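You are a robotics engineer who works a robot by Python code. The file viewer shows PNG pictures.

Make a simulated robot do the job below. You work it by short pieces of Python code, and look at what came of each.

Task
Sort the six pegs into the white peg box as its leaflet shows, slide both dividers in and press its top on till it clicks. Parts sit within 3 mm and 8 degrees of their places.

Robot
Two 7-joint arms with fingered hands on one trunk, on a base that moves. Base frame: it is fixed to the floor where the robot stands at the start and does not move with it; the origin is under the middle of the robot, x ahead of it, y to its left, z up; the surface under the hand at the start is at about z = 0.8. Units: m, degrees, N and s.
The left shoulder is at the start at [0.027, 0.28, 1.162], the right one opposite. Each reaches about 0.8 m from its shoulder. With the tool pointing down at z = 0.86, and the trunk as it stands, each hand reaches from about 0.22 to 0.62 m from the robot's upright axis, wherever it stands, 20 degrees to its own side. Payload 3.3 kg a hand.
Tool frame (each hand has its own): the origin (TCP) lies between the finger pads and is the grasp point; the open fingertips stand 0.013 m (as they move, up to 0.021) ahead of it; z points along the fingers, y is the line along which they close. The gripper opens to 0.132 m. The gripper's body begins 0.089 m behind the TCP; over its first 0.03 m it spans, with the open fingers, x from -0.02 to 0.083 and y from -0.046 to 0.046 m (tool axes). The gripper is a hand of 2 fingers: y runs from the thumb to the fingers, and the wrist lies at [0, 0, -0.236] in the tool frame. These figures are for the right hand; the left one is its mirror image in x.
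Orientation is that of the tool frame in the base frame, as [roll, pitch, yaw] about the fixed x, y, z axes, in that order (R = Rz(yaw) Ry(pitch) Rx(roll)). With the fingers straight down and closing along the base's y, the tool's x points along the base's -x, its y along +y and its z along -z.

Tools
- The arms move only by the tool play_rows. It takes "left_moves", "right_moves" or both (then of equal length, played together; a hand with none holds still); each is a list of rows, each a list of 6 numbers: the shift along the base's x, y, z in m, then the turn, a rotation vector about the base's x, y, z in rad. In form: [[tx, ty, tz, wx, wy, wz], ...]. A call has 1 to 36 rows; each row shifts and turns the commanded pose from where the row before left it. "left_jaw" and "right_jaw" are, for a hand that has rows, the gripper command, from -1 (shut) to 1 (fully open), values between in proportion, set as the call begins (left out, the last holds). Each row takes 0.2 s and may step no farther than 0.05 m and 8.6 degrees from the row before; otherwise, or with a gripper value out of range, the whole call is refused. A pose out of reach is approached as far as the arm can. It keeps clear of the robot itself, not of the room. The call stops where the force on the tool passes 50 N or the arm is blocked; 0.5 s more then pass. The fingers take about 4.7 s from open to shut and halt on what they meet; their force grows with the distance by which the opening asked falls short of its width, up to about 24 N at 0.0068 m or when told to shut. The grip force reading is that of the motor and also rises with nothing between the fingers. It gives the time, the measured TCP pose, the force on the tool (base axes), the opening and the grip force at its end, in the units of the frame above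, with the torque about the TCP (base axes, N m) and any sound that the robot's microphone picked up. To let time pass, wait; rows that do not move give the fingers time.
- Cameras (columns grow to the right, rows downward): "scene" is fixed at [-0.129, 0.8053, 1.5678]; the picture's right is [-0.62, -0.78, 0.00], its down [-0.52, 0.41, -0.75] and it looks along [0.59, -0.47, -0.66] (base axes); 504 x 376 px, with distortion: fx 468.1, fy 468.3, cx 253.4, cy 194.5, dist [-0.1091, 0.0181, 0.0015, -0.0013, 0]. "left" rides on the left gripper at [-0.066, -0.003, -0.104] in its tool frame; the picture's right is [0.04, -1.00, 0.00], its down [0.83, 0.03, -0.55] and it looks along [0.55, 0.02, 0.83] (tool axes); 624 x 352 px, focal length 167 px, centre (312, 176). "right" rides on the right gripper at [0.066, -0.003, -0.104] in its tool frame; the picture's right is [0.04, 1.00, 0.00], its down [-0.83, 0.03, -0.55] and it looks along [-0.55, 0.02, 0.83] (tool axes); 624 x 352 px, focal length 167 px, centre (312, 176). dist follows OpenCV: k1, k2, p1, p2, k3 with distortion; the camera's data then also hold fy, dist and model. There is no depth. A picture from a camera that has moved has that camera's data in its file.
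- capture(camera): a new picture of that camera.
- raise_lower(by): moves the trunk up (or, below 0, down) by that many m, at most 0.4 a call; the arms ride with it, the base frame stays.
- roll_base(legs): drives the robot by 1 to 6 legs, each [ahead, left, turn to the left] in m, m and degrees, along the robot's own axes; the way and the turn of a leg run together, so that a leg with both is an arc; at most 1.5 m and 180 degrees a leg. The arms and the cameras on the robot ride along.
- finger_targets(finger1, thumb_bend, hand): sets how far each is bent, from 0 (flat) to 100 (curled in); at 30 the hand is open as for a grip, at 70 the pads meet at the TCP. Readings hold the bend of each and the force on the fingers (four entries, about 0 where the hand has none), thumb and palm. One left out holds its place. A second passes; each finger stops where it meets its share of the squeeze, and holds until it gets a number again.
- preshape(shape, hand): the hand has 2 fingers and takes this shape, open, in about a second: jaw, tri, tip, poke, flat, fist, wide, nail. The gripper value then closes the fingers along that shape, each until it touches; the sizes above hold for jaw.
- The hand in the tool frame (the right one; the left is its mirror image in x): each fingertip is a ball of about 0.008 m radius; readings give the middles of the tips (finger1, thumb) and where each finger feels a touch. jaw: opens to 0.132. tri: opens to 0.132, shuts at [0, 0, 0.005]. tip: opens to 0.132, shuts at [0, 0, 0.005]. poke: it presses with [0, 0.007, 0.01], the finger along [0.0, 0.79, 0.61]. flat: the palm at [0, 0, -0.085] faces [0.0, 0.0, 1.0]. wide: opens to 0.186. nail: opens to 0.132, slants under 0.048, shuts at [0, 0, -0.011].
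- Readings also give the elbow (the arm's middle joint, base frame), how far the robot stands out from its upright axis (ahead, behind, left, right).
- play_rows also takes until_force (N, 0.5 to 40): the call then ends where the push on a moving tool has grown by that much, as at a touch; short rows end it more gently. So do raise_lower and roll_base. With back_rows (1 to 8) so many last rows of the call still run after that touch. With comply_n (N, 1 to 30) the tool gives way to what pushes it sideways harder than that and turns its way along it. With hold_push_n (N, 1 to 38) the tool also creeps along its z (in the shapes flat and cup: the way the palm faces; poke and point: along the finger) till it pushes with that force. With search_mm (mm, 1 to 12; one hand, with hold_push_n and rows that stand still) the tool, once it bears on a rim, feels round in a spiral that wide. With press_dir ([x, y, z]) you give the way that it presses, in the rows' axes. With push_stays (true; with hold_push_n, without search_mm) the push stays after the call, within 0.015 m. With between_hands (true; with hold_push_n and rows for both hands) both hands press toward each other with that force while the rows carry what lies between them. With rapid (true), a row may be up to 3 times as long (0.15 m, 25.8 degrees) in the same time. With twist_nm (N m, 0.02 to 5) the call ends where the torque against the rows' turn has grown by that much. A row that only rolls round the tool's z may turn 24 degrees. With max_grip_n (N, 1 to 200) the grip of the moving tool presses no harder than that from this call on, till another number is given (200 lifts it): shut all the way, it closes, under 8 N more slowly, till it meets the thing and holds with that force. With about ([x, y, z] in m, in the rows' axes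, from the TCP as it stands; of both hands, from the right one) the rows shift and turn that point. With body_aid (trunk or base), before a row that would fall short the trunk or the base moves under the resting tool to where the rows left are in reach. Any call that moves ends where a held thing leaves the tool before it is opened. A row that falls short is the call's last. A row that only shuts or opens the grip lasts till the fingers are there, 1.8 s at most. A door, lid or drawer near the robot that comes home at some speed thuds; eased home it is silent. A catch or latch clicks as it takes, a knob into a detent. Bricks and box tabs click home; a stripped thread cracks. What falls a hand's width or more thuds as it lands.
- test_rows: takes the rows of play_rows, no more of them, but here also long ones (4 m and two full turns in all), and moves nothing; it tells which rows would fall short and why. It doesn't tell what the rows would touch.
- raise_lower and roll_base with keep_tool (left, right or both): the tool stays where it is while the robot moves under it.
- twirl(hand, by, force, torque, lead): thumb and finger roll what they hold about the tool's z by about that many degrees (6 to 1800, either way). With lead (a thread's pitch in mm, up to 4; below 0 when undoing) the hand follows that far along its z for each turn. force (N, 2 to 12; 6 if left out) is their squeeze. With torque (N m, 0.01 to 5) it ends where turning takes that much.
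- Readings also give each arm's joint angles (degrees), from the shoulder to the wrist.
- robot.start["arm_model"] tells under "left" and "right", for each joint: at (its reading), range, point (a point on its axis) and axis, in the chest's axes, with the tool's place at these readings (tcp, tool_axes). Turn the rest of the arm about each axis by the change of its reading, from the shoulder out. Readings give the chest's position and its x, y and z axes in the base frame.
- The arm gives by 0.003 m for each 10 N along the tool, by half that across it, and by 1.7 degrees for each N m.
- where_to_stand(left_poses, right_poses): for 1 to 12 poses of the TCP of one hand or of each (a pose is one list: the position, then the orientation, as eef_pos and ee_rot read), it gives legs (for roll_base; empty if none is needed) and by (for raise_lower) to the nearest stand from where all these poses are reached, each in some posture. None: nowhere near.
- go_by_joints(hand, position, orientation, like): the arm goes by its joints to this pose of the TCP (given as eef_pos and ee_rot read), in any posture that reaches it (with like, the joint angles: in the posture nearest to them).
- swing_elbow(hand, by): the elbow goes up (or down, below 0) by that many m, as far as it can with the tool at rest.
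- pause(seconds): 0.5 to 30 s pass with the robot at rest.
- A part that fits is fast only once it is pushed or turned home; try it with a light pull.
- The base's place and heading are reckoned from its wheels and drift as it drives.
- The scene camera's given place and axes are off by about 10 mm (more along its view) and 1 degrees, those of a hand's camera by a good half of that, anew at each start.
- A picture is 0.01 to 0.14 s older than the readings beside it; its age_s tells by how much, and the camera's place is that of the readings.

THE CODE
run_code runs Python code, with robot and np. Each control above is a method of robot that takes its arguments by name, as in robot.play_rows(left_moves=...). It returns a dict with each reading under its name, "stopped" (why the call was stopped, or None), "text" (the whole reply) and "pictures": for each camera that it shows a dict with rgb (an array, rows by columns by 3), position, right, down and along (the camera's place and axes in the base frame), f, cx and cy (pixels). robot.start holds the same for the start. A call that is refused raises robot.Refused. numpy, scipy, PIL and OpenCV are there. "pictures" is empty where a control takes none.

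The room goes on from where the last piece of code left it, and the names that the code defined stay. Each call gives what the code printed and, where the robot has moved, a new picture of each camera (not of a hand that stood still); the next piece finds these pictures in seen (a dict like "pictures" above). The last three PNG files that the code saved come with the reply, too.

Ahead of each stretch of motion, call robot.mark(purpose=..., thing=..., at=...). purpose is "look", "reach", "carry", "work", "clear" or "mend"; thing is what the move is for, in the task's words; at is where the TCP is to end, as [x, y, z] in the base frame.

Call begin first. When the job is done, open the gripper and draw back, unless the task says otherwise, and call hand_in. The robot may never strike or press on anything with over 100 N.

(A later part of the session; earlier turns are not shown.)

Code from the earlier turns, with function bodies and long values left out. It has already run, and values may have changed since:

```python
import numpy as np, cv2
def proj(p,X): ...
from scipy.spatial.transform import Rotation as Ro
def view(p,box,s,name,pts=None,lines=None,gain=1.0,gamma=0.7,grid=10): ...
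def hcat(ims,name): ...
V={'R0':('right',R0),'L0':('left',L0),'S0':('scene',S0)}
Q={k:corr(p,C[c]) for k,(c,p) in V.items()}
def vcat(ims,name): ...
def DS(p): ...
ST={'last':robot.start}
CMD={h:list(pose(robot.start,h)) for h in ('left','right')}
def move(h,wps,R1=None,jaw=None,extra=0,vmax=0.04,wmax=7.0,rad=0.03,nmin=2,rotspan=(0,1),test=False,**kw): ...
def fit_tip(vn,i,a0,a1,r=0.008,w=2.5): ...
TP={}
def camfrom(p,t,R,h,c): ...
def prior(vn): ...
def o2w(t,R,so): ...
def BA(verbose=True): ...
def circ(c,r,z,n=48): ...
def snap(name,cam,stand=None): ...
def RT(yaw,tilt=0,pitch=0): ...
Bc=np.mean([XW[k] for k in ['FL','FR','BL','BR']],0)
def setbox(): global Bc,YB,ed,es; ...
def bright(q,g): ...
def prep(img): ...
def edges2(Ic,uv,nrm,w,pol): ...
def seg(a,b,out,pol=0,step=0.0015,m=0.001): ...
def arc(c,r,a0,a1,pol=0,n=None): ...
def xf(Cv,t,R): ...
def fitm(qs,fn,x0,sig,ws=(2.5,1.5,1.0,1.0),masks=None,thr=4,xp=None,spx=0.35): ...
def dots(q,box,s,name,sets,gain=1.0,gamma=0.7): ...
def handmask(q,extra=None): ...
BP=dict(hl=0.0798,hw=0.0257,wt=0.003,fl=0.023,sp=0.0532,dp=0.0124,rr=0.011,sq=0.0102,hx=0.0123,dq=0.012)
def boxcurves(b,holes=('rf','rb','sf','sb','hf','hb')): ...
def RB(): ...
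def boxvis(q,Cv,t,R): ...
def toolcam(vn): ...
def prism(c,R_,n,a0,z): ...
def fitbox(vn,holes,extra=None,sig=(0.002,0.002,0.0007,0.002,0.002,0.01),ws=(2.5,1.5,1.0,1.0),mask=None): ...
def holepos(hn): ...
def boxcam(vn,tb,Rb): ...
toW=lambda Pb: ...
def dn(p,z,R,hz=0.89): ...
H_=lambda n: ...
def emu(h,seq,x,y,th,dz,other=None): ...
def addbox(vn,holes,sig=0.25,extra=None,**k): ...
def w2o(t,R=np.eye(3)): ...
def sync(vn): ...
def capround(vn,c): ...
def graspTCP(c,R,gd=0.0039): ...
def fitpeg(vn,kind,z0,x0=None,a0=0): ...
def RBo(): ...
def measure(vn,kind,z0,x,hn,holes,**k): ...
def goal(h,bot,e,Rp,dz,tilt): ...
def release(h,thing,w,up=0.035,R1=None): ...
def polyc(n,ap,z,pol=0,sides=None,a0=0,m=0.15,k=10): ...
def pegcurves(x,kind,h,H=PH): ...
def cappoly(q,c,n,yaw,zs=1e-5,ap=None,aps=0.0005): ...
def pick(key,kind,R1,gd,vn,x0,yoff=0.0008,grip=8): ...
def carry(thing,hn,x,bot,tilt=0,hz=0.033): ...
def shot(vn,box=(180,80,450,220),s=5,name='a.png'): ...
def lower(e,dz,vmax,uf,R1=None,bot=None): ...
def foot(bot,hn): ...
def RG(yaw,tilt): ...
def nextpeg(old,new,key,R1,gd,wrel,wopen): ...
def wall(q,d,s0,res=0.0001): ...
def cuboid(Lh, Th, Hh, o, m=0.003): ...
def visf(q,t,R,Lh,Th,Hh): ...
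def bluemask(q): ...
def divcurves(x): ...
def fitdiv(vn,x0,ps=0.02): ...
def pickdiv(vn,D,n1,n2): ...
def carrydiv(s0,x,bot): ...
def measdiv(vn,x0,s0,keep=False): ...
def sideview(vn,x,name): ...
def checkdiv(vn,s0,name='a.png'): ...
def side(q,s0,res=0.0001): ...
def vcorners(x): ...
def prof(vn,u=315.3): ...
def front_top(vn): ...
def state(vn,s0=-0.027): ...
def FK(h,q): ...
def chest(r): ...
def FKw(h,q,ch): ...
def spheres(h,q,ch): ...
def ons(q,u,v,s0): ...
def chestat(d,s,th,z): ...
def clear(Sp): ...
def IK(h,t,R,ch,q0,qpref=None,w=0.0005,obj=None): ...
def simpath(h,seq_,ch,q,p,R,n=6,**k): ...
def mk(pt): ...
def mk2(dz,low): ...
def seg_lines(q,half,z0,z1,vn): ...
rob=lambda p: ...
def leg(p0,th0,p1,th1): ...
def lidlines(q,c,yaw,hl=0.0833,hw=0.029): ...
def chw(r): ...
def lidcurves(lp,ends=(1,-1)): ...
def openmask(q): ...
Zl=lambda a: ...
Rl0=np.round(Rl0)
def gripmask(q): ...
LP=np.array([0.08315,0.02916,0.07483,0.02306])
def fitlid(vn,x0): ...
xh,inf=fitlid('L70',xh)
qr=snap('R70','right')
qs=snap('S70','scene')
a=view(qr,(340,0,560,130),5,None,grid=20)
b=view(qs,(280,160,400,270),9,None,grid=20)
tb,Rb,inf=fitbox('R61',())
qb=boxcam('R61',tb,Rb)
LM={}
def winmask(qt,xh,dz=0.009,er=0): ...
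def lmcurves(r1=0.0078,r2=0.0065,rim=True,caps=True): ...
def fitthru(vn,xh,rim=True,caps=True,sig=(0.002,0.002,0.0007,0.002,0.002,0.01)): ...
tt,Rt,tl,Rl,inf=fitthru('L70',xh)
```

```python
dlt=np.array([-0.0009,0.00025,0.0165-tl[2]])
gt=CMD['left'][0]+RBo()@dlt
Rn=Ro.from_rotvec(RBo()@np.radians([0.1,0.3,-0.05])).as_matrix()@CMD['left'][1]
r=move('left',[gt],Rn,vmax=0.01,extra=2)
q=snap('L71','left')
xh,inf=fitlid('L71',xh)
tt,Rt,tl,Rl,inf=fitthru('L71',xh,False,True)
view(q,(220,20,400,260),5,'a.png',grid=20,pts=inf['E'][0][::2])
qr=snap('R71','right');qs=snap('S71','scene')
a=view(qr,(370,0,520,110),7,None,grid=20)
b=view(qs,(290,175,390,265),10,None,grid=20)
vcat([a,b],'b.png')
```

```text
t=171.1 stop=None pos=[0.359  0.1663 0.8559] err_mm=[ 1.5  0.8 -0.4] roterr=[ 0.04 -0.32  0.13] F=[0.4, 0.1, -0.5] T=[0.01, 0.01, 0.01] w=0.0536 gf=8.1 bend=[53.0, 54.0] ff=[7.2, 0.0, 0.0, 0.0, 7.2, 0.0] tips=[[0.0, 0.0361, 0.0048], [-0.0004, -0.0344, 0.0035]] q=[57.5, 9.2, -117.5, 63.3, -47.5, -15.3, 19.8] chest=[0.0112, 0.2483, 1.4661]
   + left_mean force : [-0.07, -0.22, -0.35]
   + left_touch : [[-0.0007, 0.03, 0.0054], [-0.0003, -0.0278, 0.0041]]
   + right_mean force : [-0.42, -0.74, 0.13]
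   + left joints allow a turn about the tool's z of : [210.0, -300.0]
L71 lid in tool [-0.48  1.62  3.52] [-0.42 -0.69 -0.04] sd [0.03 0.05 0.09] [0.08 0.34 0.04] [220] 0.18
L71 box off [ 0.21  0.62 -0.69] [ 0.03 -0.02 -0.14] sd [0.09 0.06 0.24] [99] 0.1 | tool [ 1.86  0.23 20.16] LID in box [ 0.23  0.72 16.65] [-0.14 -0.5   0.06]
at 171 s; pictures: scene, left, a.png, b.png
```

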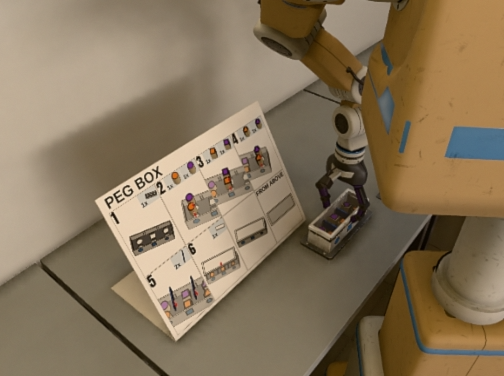

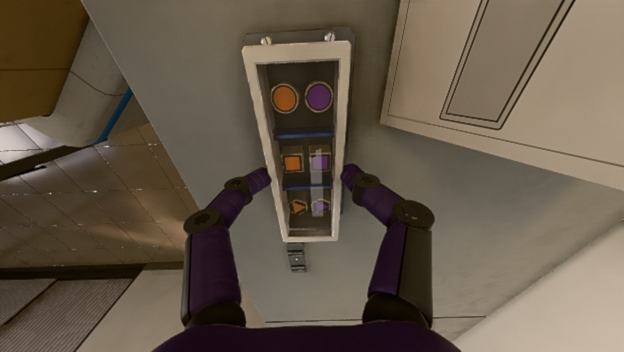

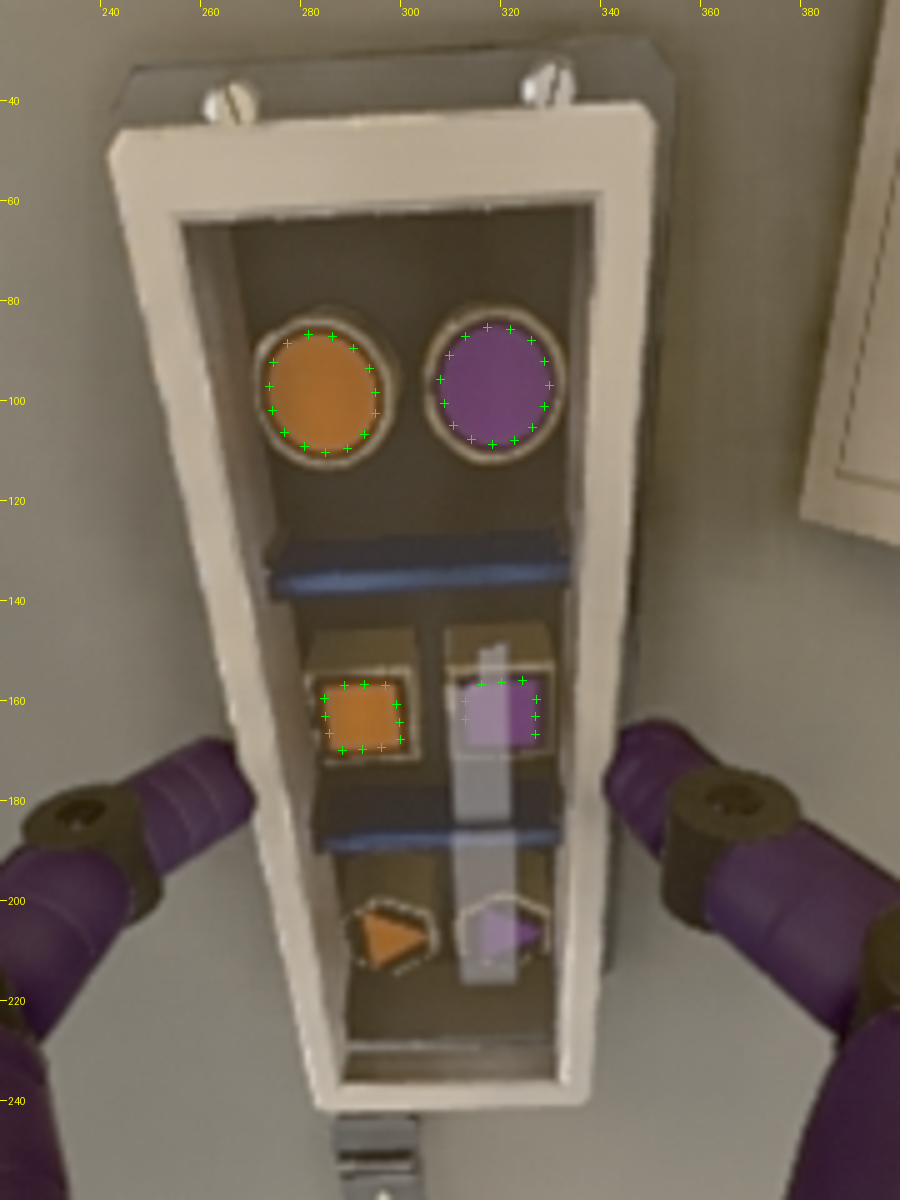

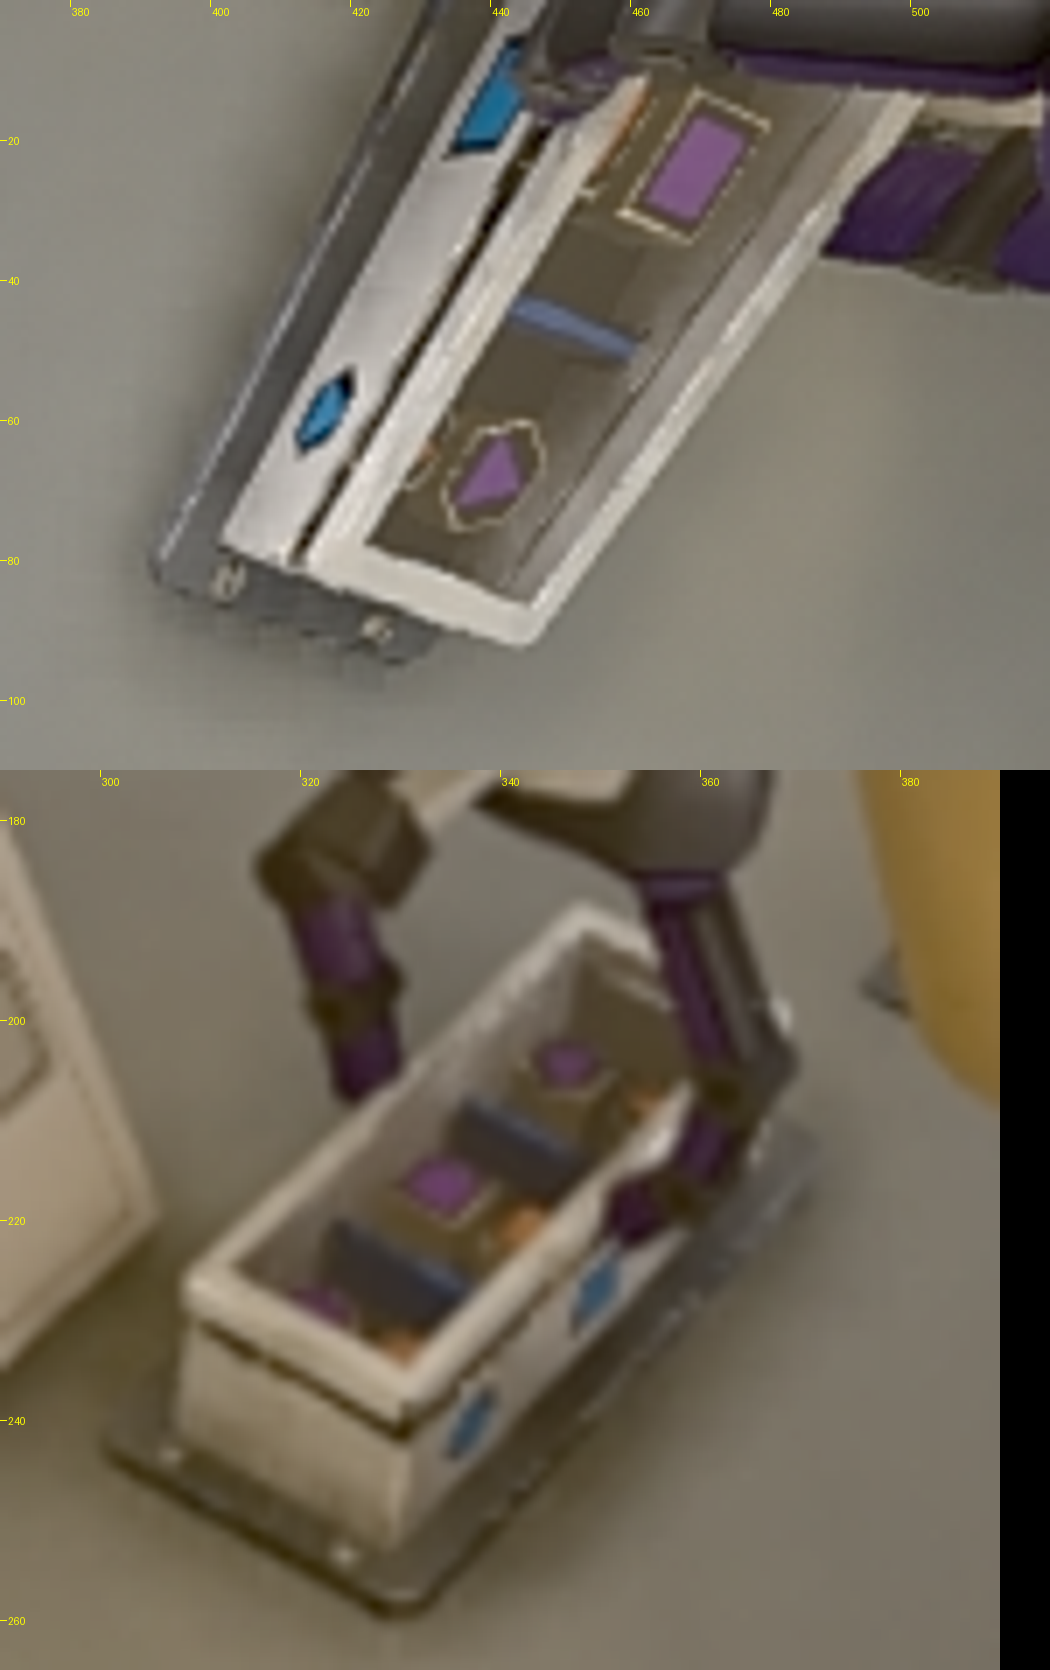

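```python
p0=CMD['left'][0].copy()
w1=p0+RBo()@np.array([-0.0003,-0.00035,-0.002]);w2=p0+RBo()@np.array([-0.0003,-0.00035,-0.011])
r=move('left',[w1,w2],vmax=0.0014,rad=0.0005,until_force=3.5,extra=2)
q=snap('L72','left')
xh,inf=fitlid('L72',xh)
tt,Rt,tl,Rl,inf=fitthru('L72',xh,False,True)
view(q,(220,20,400,260),5,'a.png',grid=20,pts=inf['E'][0][::2])
def sides(n):
    qr=snap('R%d'%n,'right');qs=snap('S%d'%n,'scene')
    a=view(qr,(370,0,520,110),7,None,grid=20)
    b=view(qs,(290,175,390,265),10,None,grid=20)
    vcat([a,b],'b.png')
sides(72)
```

```text
t=173.8 stop=stopped in row 11 (left hand): the force on the tool changed by as much as was asked; the commanded pose now lies on the row's line, as far along as the tool got pos=[0.3586 0.1663 0.8481] err_mm=[1.3 1.2 2.8] roterr=[ 0.04 -0.32  0.13] F=[-0.8, 0.4, 0.1] T=[0.01, 0.05, 0.0] w=0.0533 gf=8.2 bend=[53.0, 54.0] ff=[7.2, 0.0, 0.0, 0.0, 7.3, 0.0] tips=[[0.0, 0.0361, 0.0048], [-0.0004, -0.0344, 0.0035]] q=[56.3, 8.1, -117.8, 60.2, -46.5, -14.3, 18.5] chest=[0.0112, 0.2483, 1.4661]
   + left_touch : [[0.0002, 0.03, 0.0047], [0.0002, -0.0274, 0.004]]
   + left joints allow a turn about the tool's z of : [210.0, -300.0]
   + stopped in row 11 (left hand) : the force on the tool changed by as much as was asked; the commanded pose now lies on the row's line, as far along as the tool got
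L72 lid in tool [-0.5   1.51  3.27] [-0.35 -0.18 -0.02] sd [0.03 0.05 0.09] [0.07 0.35 0.04] [212] 0.11
L72 box off [ 0.52 -0.11  0.68] [ 0.01 -0.01  0.3 ] sd [0.1  0.13 0.36] [56] 0.19 | tool [ 1.65  1.19 11.25] LID in box [0.13 1.71 7.99] [-0.03 -0.03 -0.39]
at 174 s; pictures: scene, left, a.png, b.png
```

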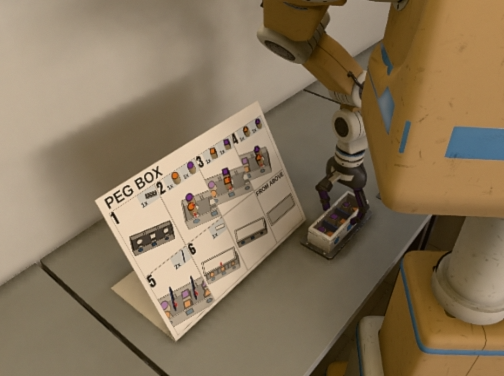

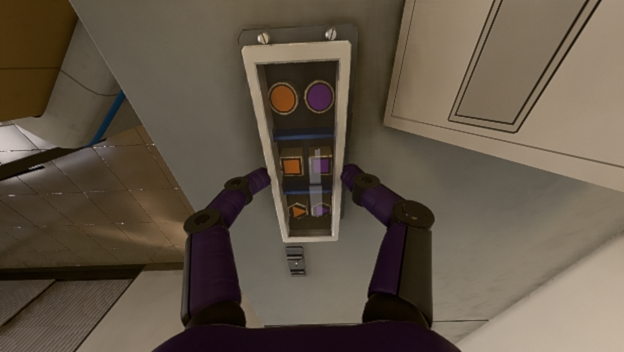

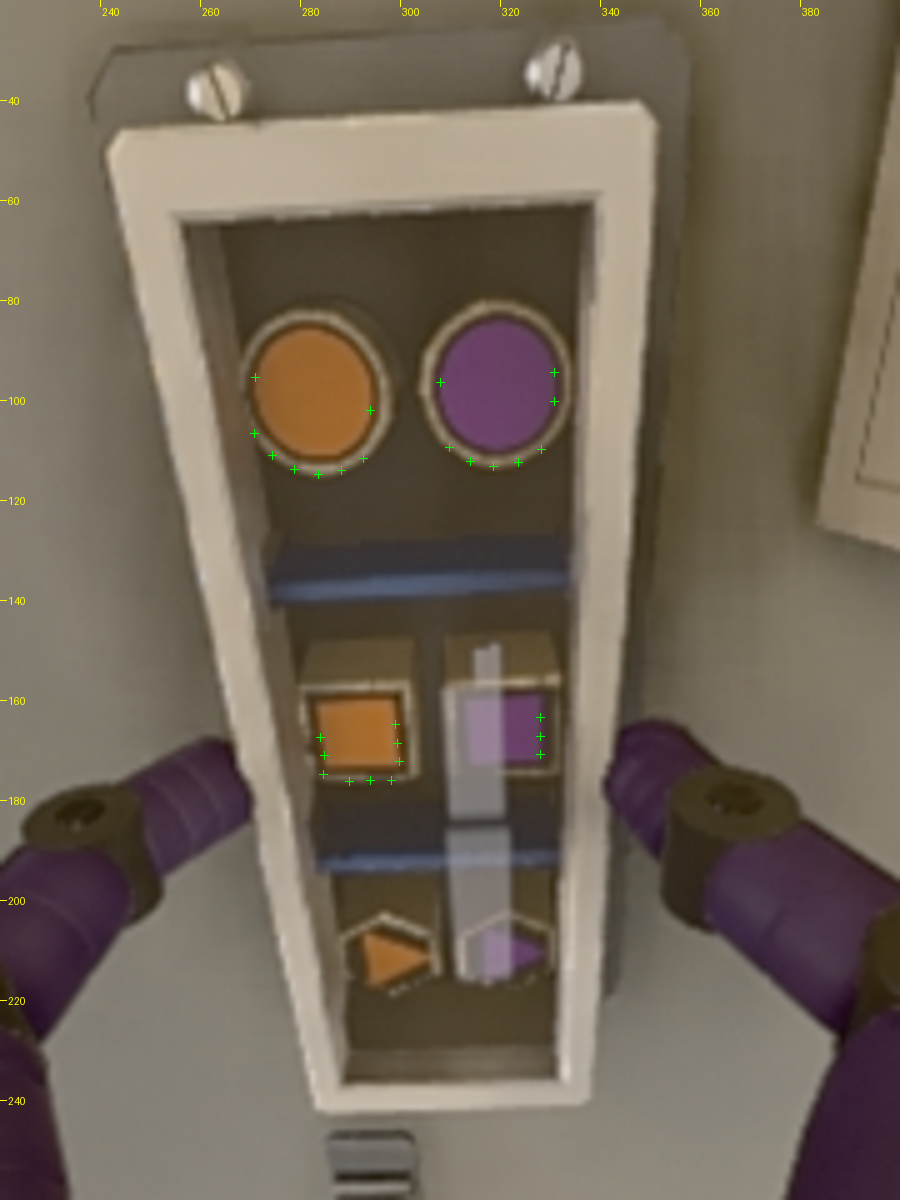

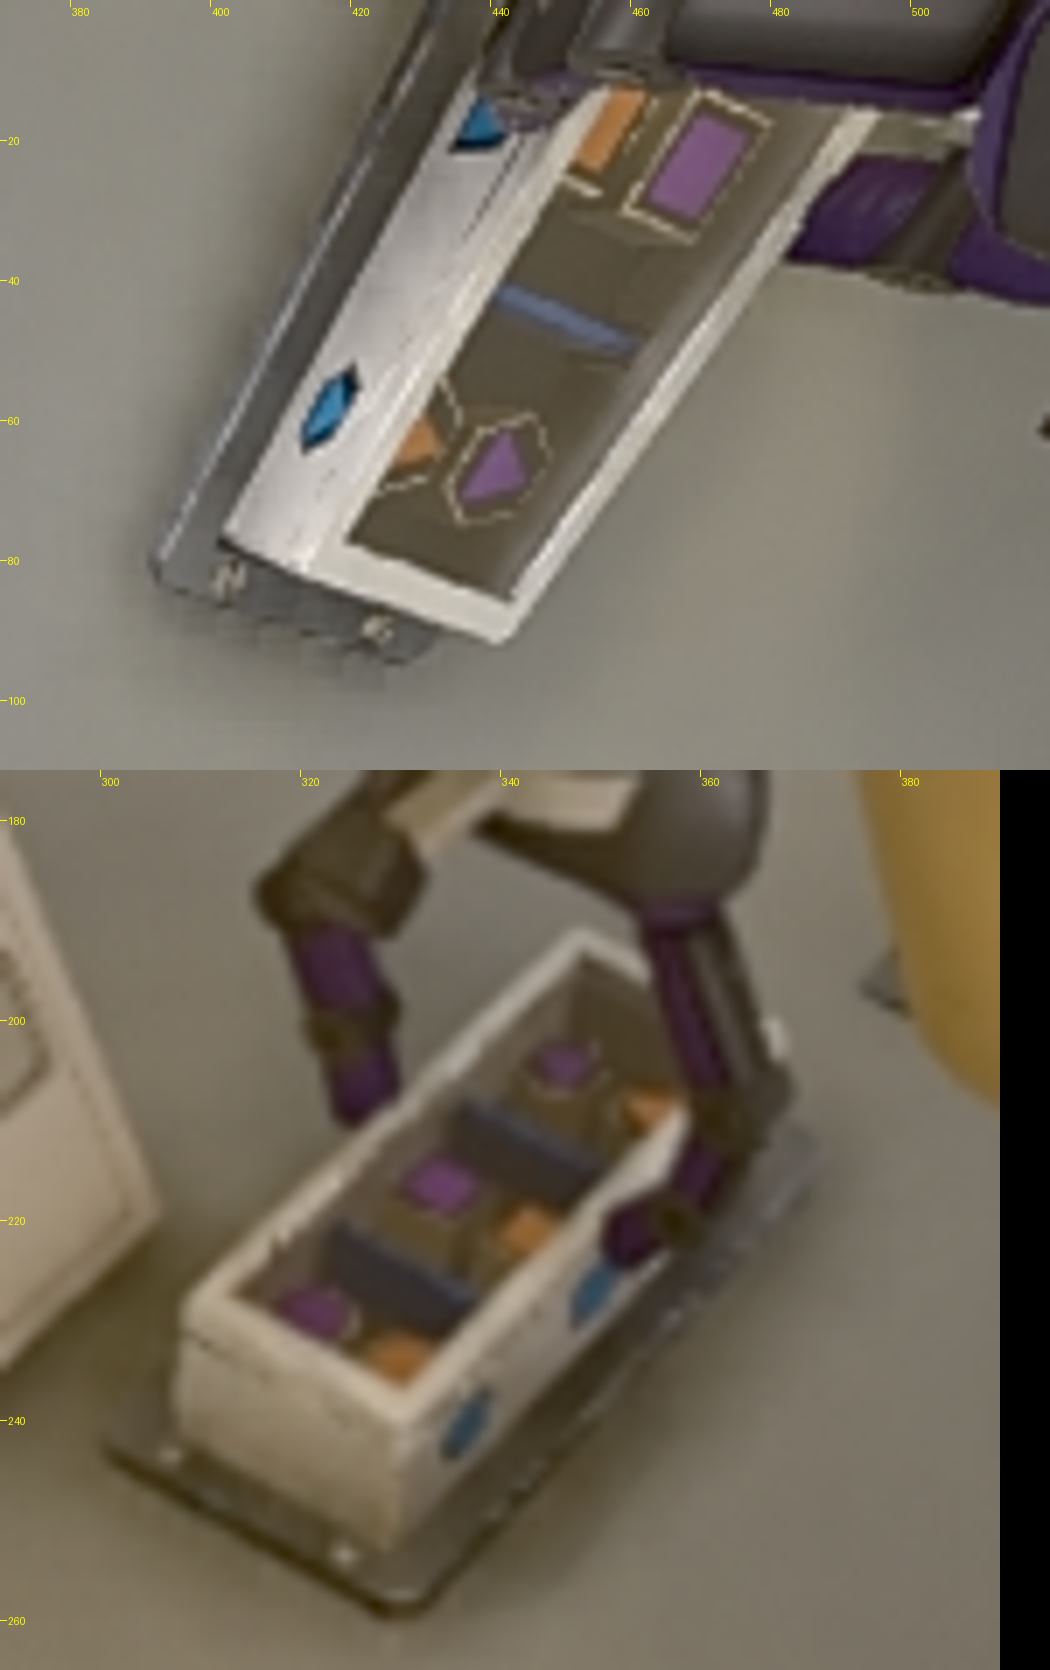

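```python
def fitthru(vn,xh,rim=False,caps=True,sig=(0.002,0.002,0.001,0.002,0.002,0.01),mk=None):
    q=Q[vn];mk=winmask(toolcam(vn),xh) if mk is None else mk
    fn=lambda x:xf(lmcurves(x[6],x[7],rim,caps),Bc+RB()@x[:3],RB()@Ro.from_rotvec(x[3:6]).as_matrix())
    best=None
    for s0 in (-0.001,0.0005,0.002):
      for d0 in (-0.001,0.001):
        o=fitm(q,fn,[d0,s0,-0.0005,0,0,0,0.0078,0.0065],list(sig)+[0.0003,0.0003],ws=(2,1.2,1,1),masks=mk,thr=3,xp=np.array([0,0,-0.0005,0,0,0,0.0078,0.0065]))
        if best is None or o[2]['n'][0]>best[2]['n'][0]:best=o
    x,sd,inf=best
    tb=Bc+RB()@x[:3];Rb=RB()@Ro.from_rotvec(x[3:6]).as_matrix();t,R=TP[vn]
    tt,Rt=Rb.T@(t-tb),Rb.T@R
    tl=tt+Rt@xh[:3];Rl=Rt@Rl0@Ro.from_rotvec(xh[3:6]).as_matrix()
    print(vn,'box off',(x[:3]*1000).round(2),np.degrees(x[3:6]).round(2),'sd',(sd[:3]*1000).round(2),inf['n'],round(inf['med'],2),'| tool',(tt*1000).round(2),'LID in box',(tl*1000).round(2),np.degrees(Ro.from_matrix(Rl).as_rotvec()).round(2))
    return tt,Rt,tl,Rl,inf
tt,Rt,tl,Rl,inf=fitthru('L72',xh)
print(ST['last']['text'])
a=view(Q['R72'],(395,5,455,90),12,None,grid=10,gamma=1.6)
b=view(Q['S72'],(300,185,375,262),13,None,grid=10,gamma=1.2,gain=1.4)
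hcat([a,b],'b.png')
```

```text
L72 box off [ 0.38  2.02 -0.26] [ 0.05 -0.02 -0.14] sd [0.09 0.06 0.24] [98] 0.1 | tool [ 1.79 -0.93 12.19] LID in box [ 0.27 -0.42  8.93] [-0.07 -0.01  0.05]
t: 173.8
left_eef_pos: [0.3586, 0.1663, 0.8481]
left_ee_rot: [179.9, 0.4, -77.7]
left_ft_force: [-0.8, 0.4, 0.1]
left_wrist_torque: [0.01, 0.05, 0.0]
left_grip_width: 0.0533
left_grip_force: 8.2
left_shape: jaw
left_bend: [53.0, 54.0]
left_finger forces: [7.2, 0.0, 0.0, 0.0, 7.3, 0.0]
left_fingertips: [[0.0, 0.0361, 0.0048], [-0.0004, -0.0344, 0.0035]]
left_touch: [[0.0002, 0.03, 0.0047], [0.0002, -0.0274, 0.004]]
left_joint angles: [56.3, 8.1, -117.8, 60.2, -46.5, -14.3, 18.5]
left_elbow: [0.3927, 0.3044, 1.2948]
right_eef_pos: [0.2148, -0.0252, 1.0349]
right_ee_rot: [177.4, 7.2, 115.8]
right_ft_force: [0.3, 0.6, 0.1]
right_wrist_torque: [0.04, 0.02, 0.01]
right_grip_width: 0.0077
right_grip_force: 0.0
right_shape: jaw
right_bend: [68.0, 67.0]
right_finger forces: [0.0, 0.1, 0.1, 0.0, 0.1, 0.0]
right_fingertips: [[-0.0001, 0.0112, 0.0053], [0.0, -0.0106, 0.0037]]
right_joint angles: [70.2, 2.8, -94.6, 89.6, -84.2, -27.5, 109.3]
right_elbow: [0.0496, -0.1413, 1.3672]
left joints allow a turn about the tool's z of: [210.0, -300.0]
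trunk travel left (down, up): [-0.749, 0.012]
robot x, y, heading: [0.011, 0.2528, -41.4]
stands out: [0.393, 0.306, 0.373, 0.337]
chest position: [0.0112, 0.2483, 1.4661]
chest axes: [[0.751, -0.6603, -0.0035], [0.6603, 0.751, -0.0004], [0.0029, -0.002, 1.0]]
stopped in row 11 (left hand): the force on the tool changed by as much as was asked; the commanded pose now lies on the row's line, as far along as the tool got
at 174 s; pictures: b.png
```

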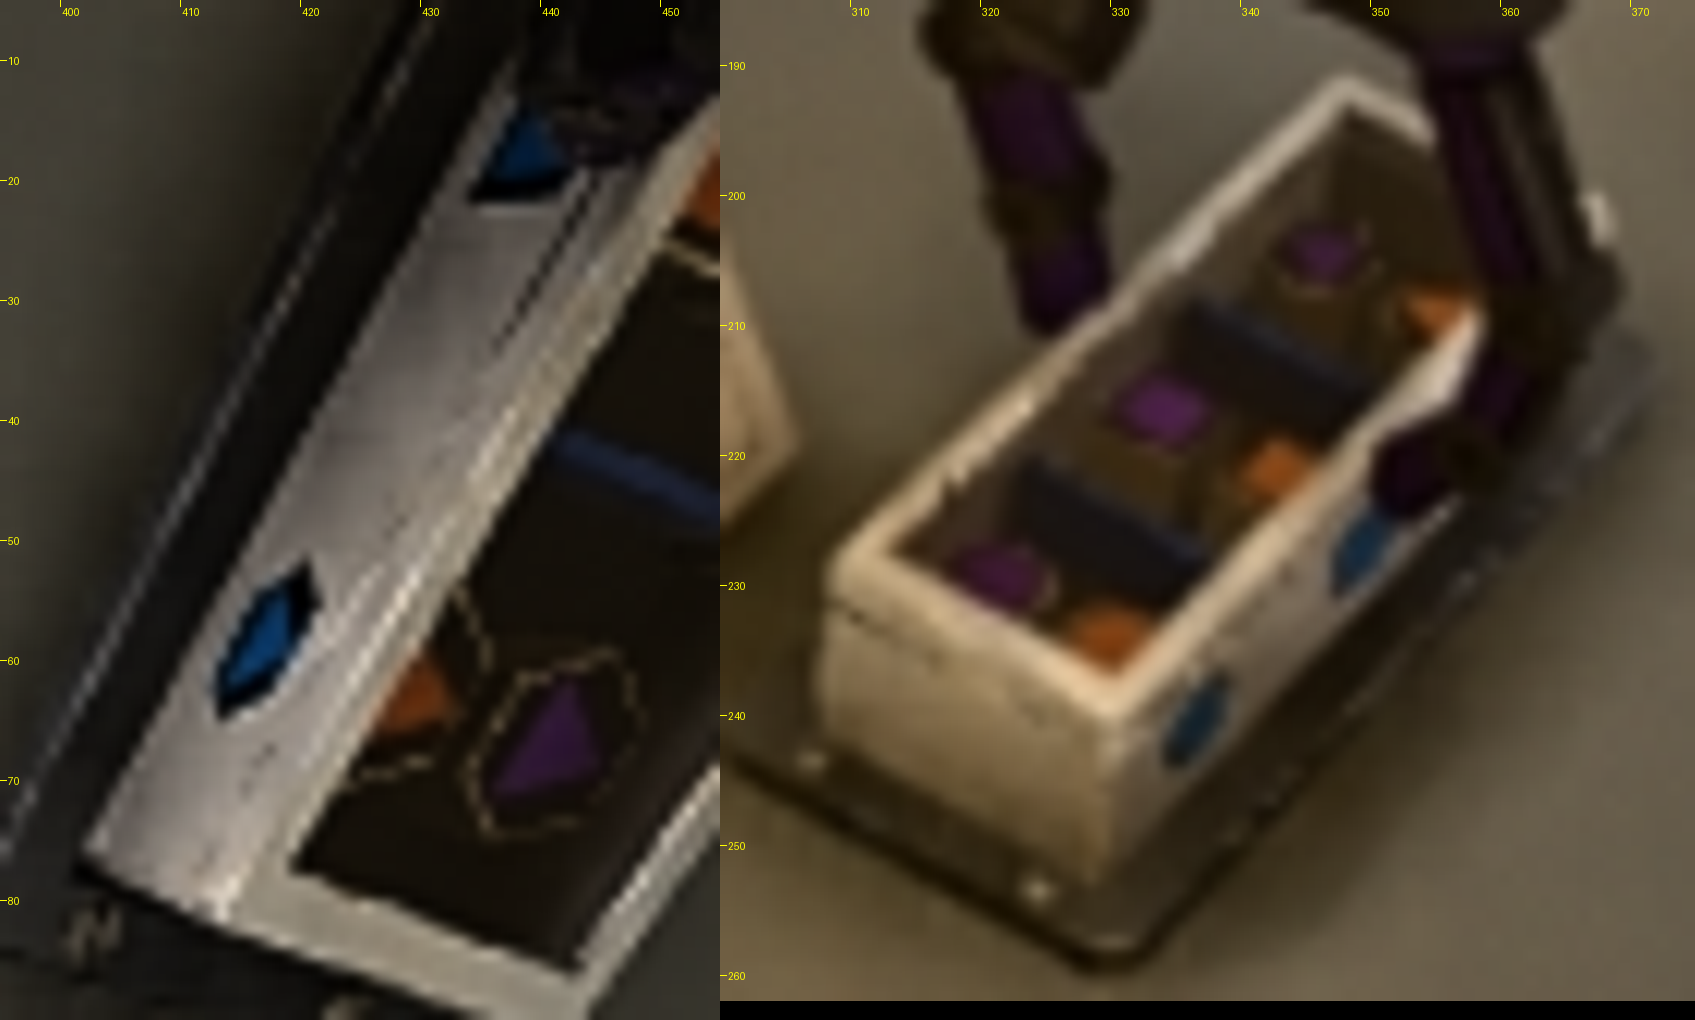

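```python
sync('L72')
robot.mark(purpose='work',thing='top of the peg box',at=(CMD['left'][0]-[0,0,0.003]).tolist())
r=robot.play_rows(left_moves=[[0]*6]*9,left_jaw=-1,max_grip_n=16,hold_push_n=15);ST['last']=r
print(r['text'])
q=snap('L73','left')
xh,inf=fitlid('L73',xh)
tt,Rt,tl,Rl,inf=fitthru('L73',xh)
view(q,(220,20,400,260),5,'a.png',grid=20,pts=inf['E'][0][::2])
def sides(n):
    qr=snap('R%d'%n,'right');qs=snap('S%d'%n,'scene')
    a=view(qr,(395,5,455,90),12,None,grid=10,gamma=1.6)
    b=view(qs,(300,185,375,262),13,None,grid=10,gamma=1.2,gain=1.4)
    hcat([a,b],'b.png')
sides(73)
```

```text
t: 175.8
left_eef_pos: [0.3567, 0.1642, 0.8456]
left_ee_rot: [-180.0, 0.3, -77.8]
left_ft_force: [-0.1, 1.7, 13.5]
left_mean force: [-0.03, 1.27, 12.09]
left_wrist_torque: [0.02, -0.08, -0.01]
left_grip_width: 0.0527
left_grip_force: 16.7
left_shape: jaw
left_bend: [54.0, 54.0]
left_finger forces: [17.1, 0.0, 0.0, 0.0, 17.4, 0.1]
left_fingertips: [[0.0008, 0.0348, 0.0039], [-0.0004, -0.0344, 0.0035]]
left_touch: [[0.0004, 0.0302, 0.0041], [-0.0001, -0.0275, 0.0042]]
left_joint angles: [55.9, 7.5, -117.9, 58.8, -46.2, -14.0, 18.0]
left_elbow: [0.393, 0.3057, 1.2931]
right_eef_pos: [0.2144, -0.0252, 1.0349]
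right_ee_rot: [177.4, 7.2, 115.8]
right_ft_force: [-0.2, -0.1, -0.5]
right_mean force: [0.0, 0.0, -0.02]
right_wrist_torque: [-0.03, 0.03, -0.04]
right_grip_width: 0.0077
right_grip_force: 0.0
right_shape: jaw
right_bend: [68.0, 67.0]
right_finger forces: [0.0, 0.0, 0.1, 0.0, 0.1, 0.0]
right_fingertips: [[-0.0001, 0.0112, 0.0053], [0.0, -0.0106, 0.0037]]
right_joint angles: [70.2, 2.8, -94.6, 89.3, -84.0, -27.5, 109.0]
right_elbow: [0.0496, -0.1413, 1.3672]
left joints allow a turn about the tool's z of: [210.0, -300.0]
trunk travel left (down, up): [-0.749, 0.012]
robot x, y, heading: [0.011, 0.2528, -41.4]
stands out: [0.392, 0.306, 0.37, 0.338]
chest position: [0.0092, 0.2488, 1.4657]
chest axes: [[0.751, -0.6603, -0.0025], [0.6603, 0.751, -0.0002], [0.002, -0.0016, 1.0]]
L73 lid in tool [-0.65  0.99  0.98] [-0.35 -0.15  0.07] sd [0.03 0.05 0.08] [0.07 0.33 0.04] [216] 0.18
L73 box off [-0.61  0.85 -0.64] [ 0.03 -0.01 -0.09] sd [0.09 0.06 0.24] [101] 0.11 | tool [ 1.16 -1.21  9.67] LID in box [ 0.16 -0.56  8.69] [-0.11 -0.09  0.05]
at 176 s; pictures: scene, a.png, b.png
```

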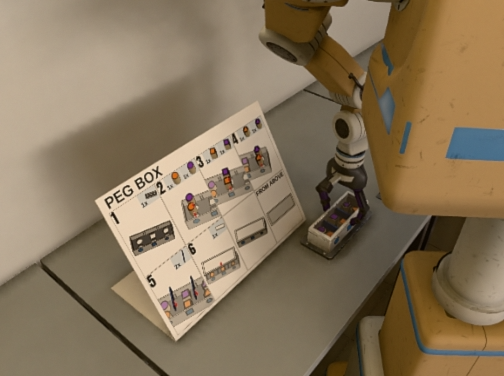

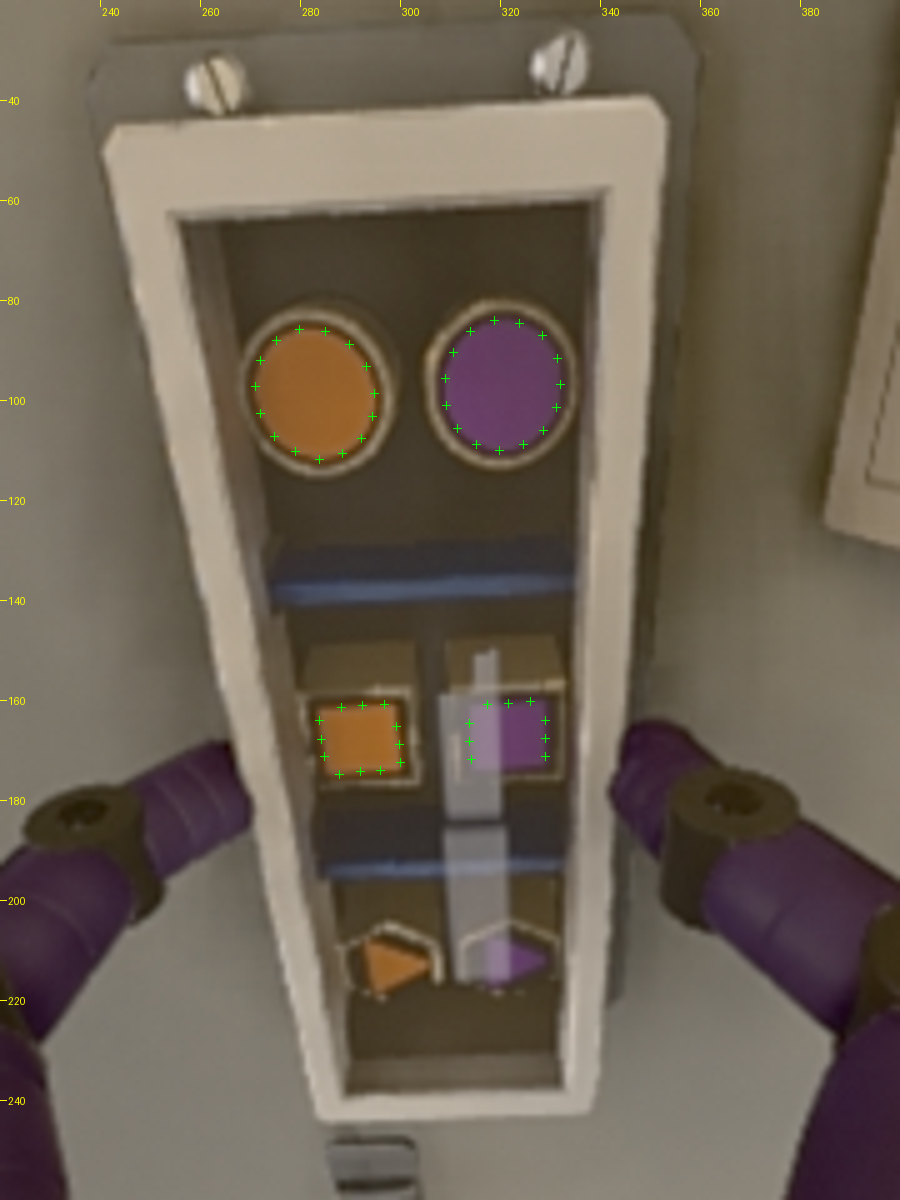

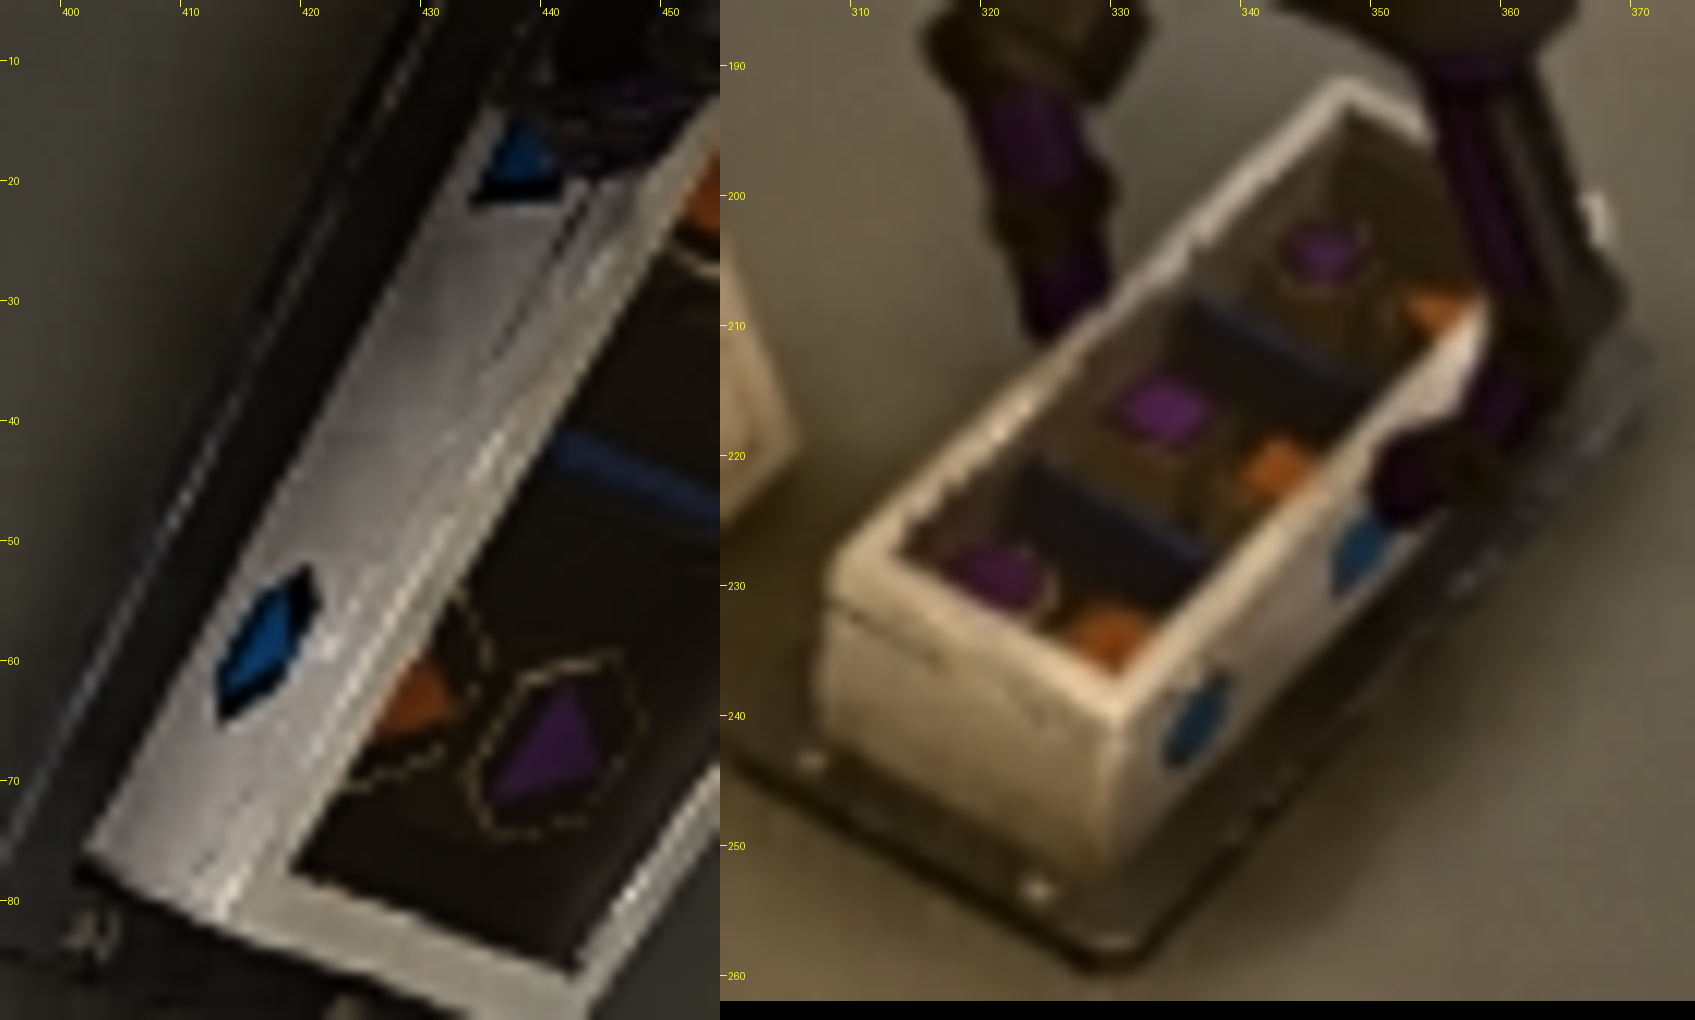

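```python
r=robot.play_rows(left_moves=[[0]*6]*10,left_jaw=-1,max_grip_n=24,hold_push_n=28);ST['last']=r
print('\n'.join(l for l in r['text'].split('\n') if not l.startswith('right')))
q=snap('L74','left')
xh,inf=fitlid('L74',xh)
tt,Rt,tl,Rl,inf=fitthru('L74',xh)
view(q,(220,20,400,260),5,'a.png',grid=20,pts=inf['E'][0][::2])
sides(74)
```

```text
t: 177.9
left_eef_pos: [0.3583, 0.164, 0.8419]
left_ee_rot: [180.0, 0.4, -77.8]
left_ft_force: [-0.3, 4.7, 27.9]
left_mean force: [0.28, 3.75, 24.66]
left_wrist_torque: [-0.02, 0.02, 0.04]
left_grip_width: 0.053
left_grip_force: 23.5
left_shape: jaw
left_bend: [54.0, 54.0]
left_finger forces: [27.1, 0.0, 0.0, 0.1, 28.2, 0.0]
left_fingertips: [[0.0008, 0.0348, 0.0039], [0.0003, -0.0319, 0.0048]]
left_touch: [[0.0003, 0.0311, 0.0041], [-0.0003, -0.0265, 0.0043]]
left_joint angles: [55.3, 6.9, -118.1, 56.6, -45.6, -12.9, 16.9]
left_elbow: [0.3865, 0.3036, 1.2911]
left joints allow a turn about the tool's z of: [210.0, -300.0]
trunk travel left (down, up): [-0.749, 0.012]
robot x, y, heading: [0.011, 0.2528, -41.4]
stands out: [0.392, 0.306, 0.367, 0.338]
chest position: [0.0083, 0.2493, 1.4668]
chest axes: [[0.751, -0.6603, -0.0015], [0.6603, 0.751, -0.0001], [0.0012, -0.0009, 1.0]]
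heard: snap
L74 lid in tool [-1.12  2.03 -1.89] [-0.31 -0.21  0.09] sd [0.03 0.05 0.08] [0.07 0.34 0.04] [212] 0.18
L74 box off [-0.25  0.49 -0.53] [ 0.03 -0.01 -0.11] sd [0.08 0.06 0.21] [97] 0.11 | tool [ 2.23 -1.27  5.66] LID in box [ 0.2  -0.16  7.55] [ 0.01 -0.06  0.12]
at 178 s; pictures: scene, left, a.png, b.png
```

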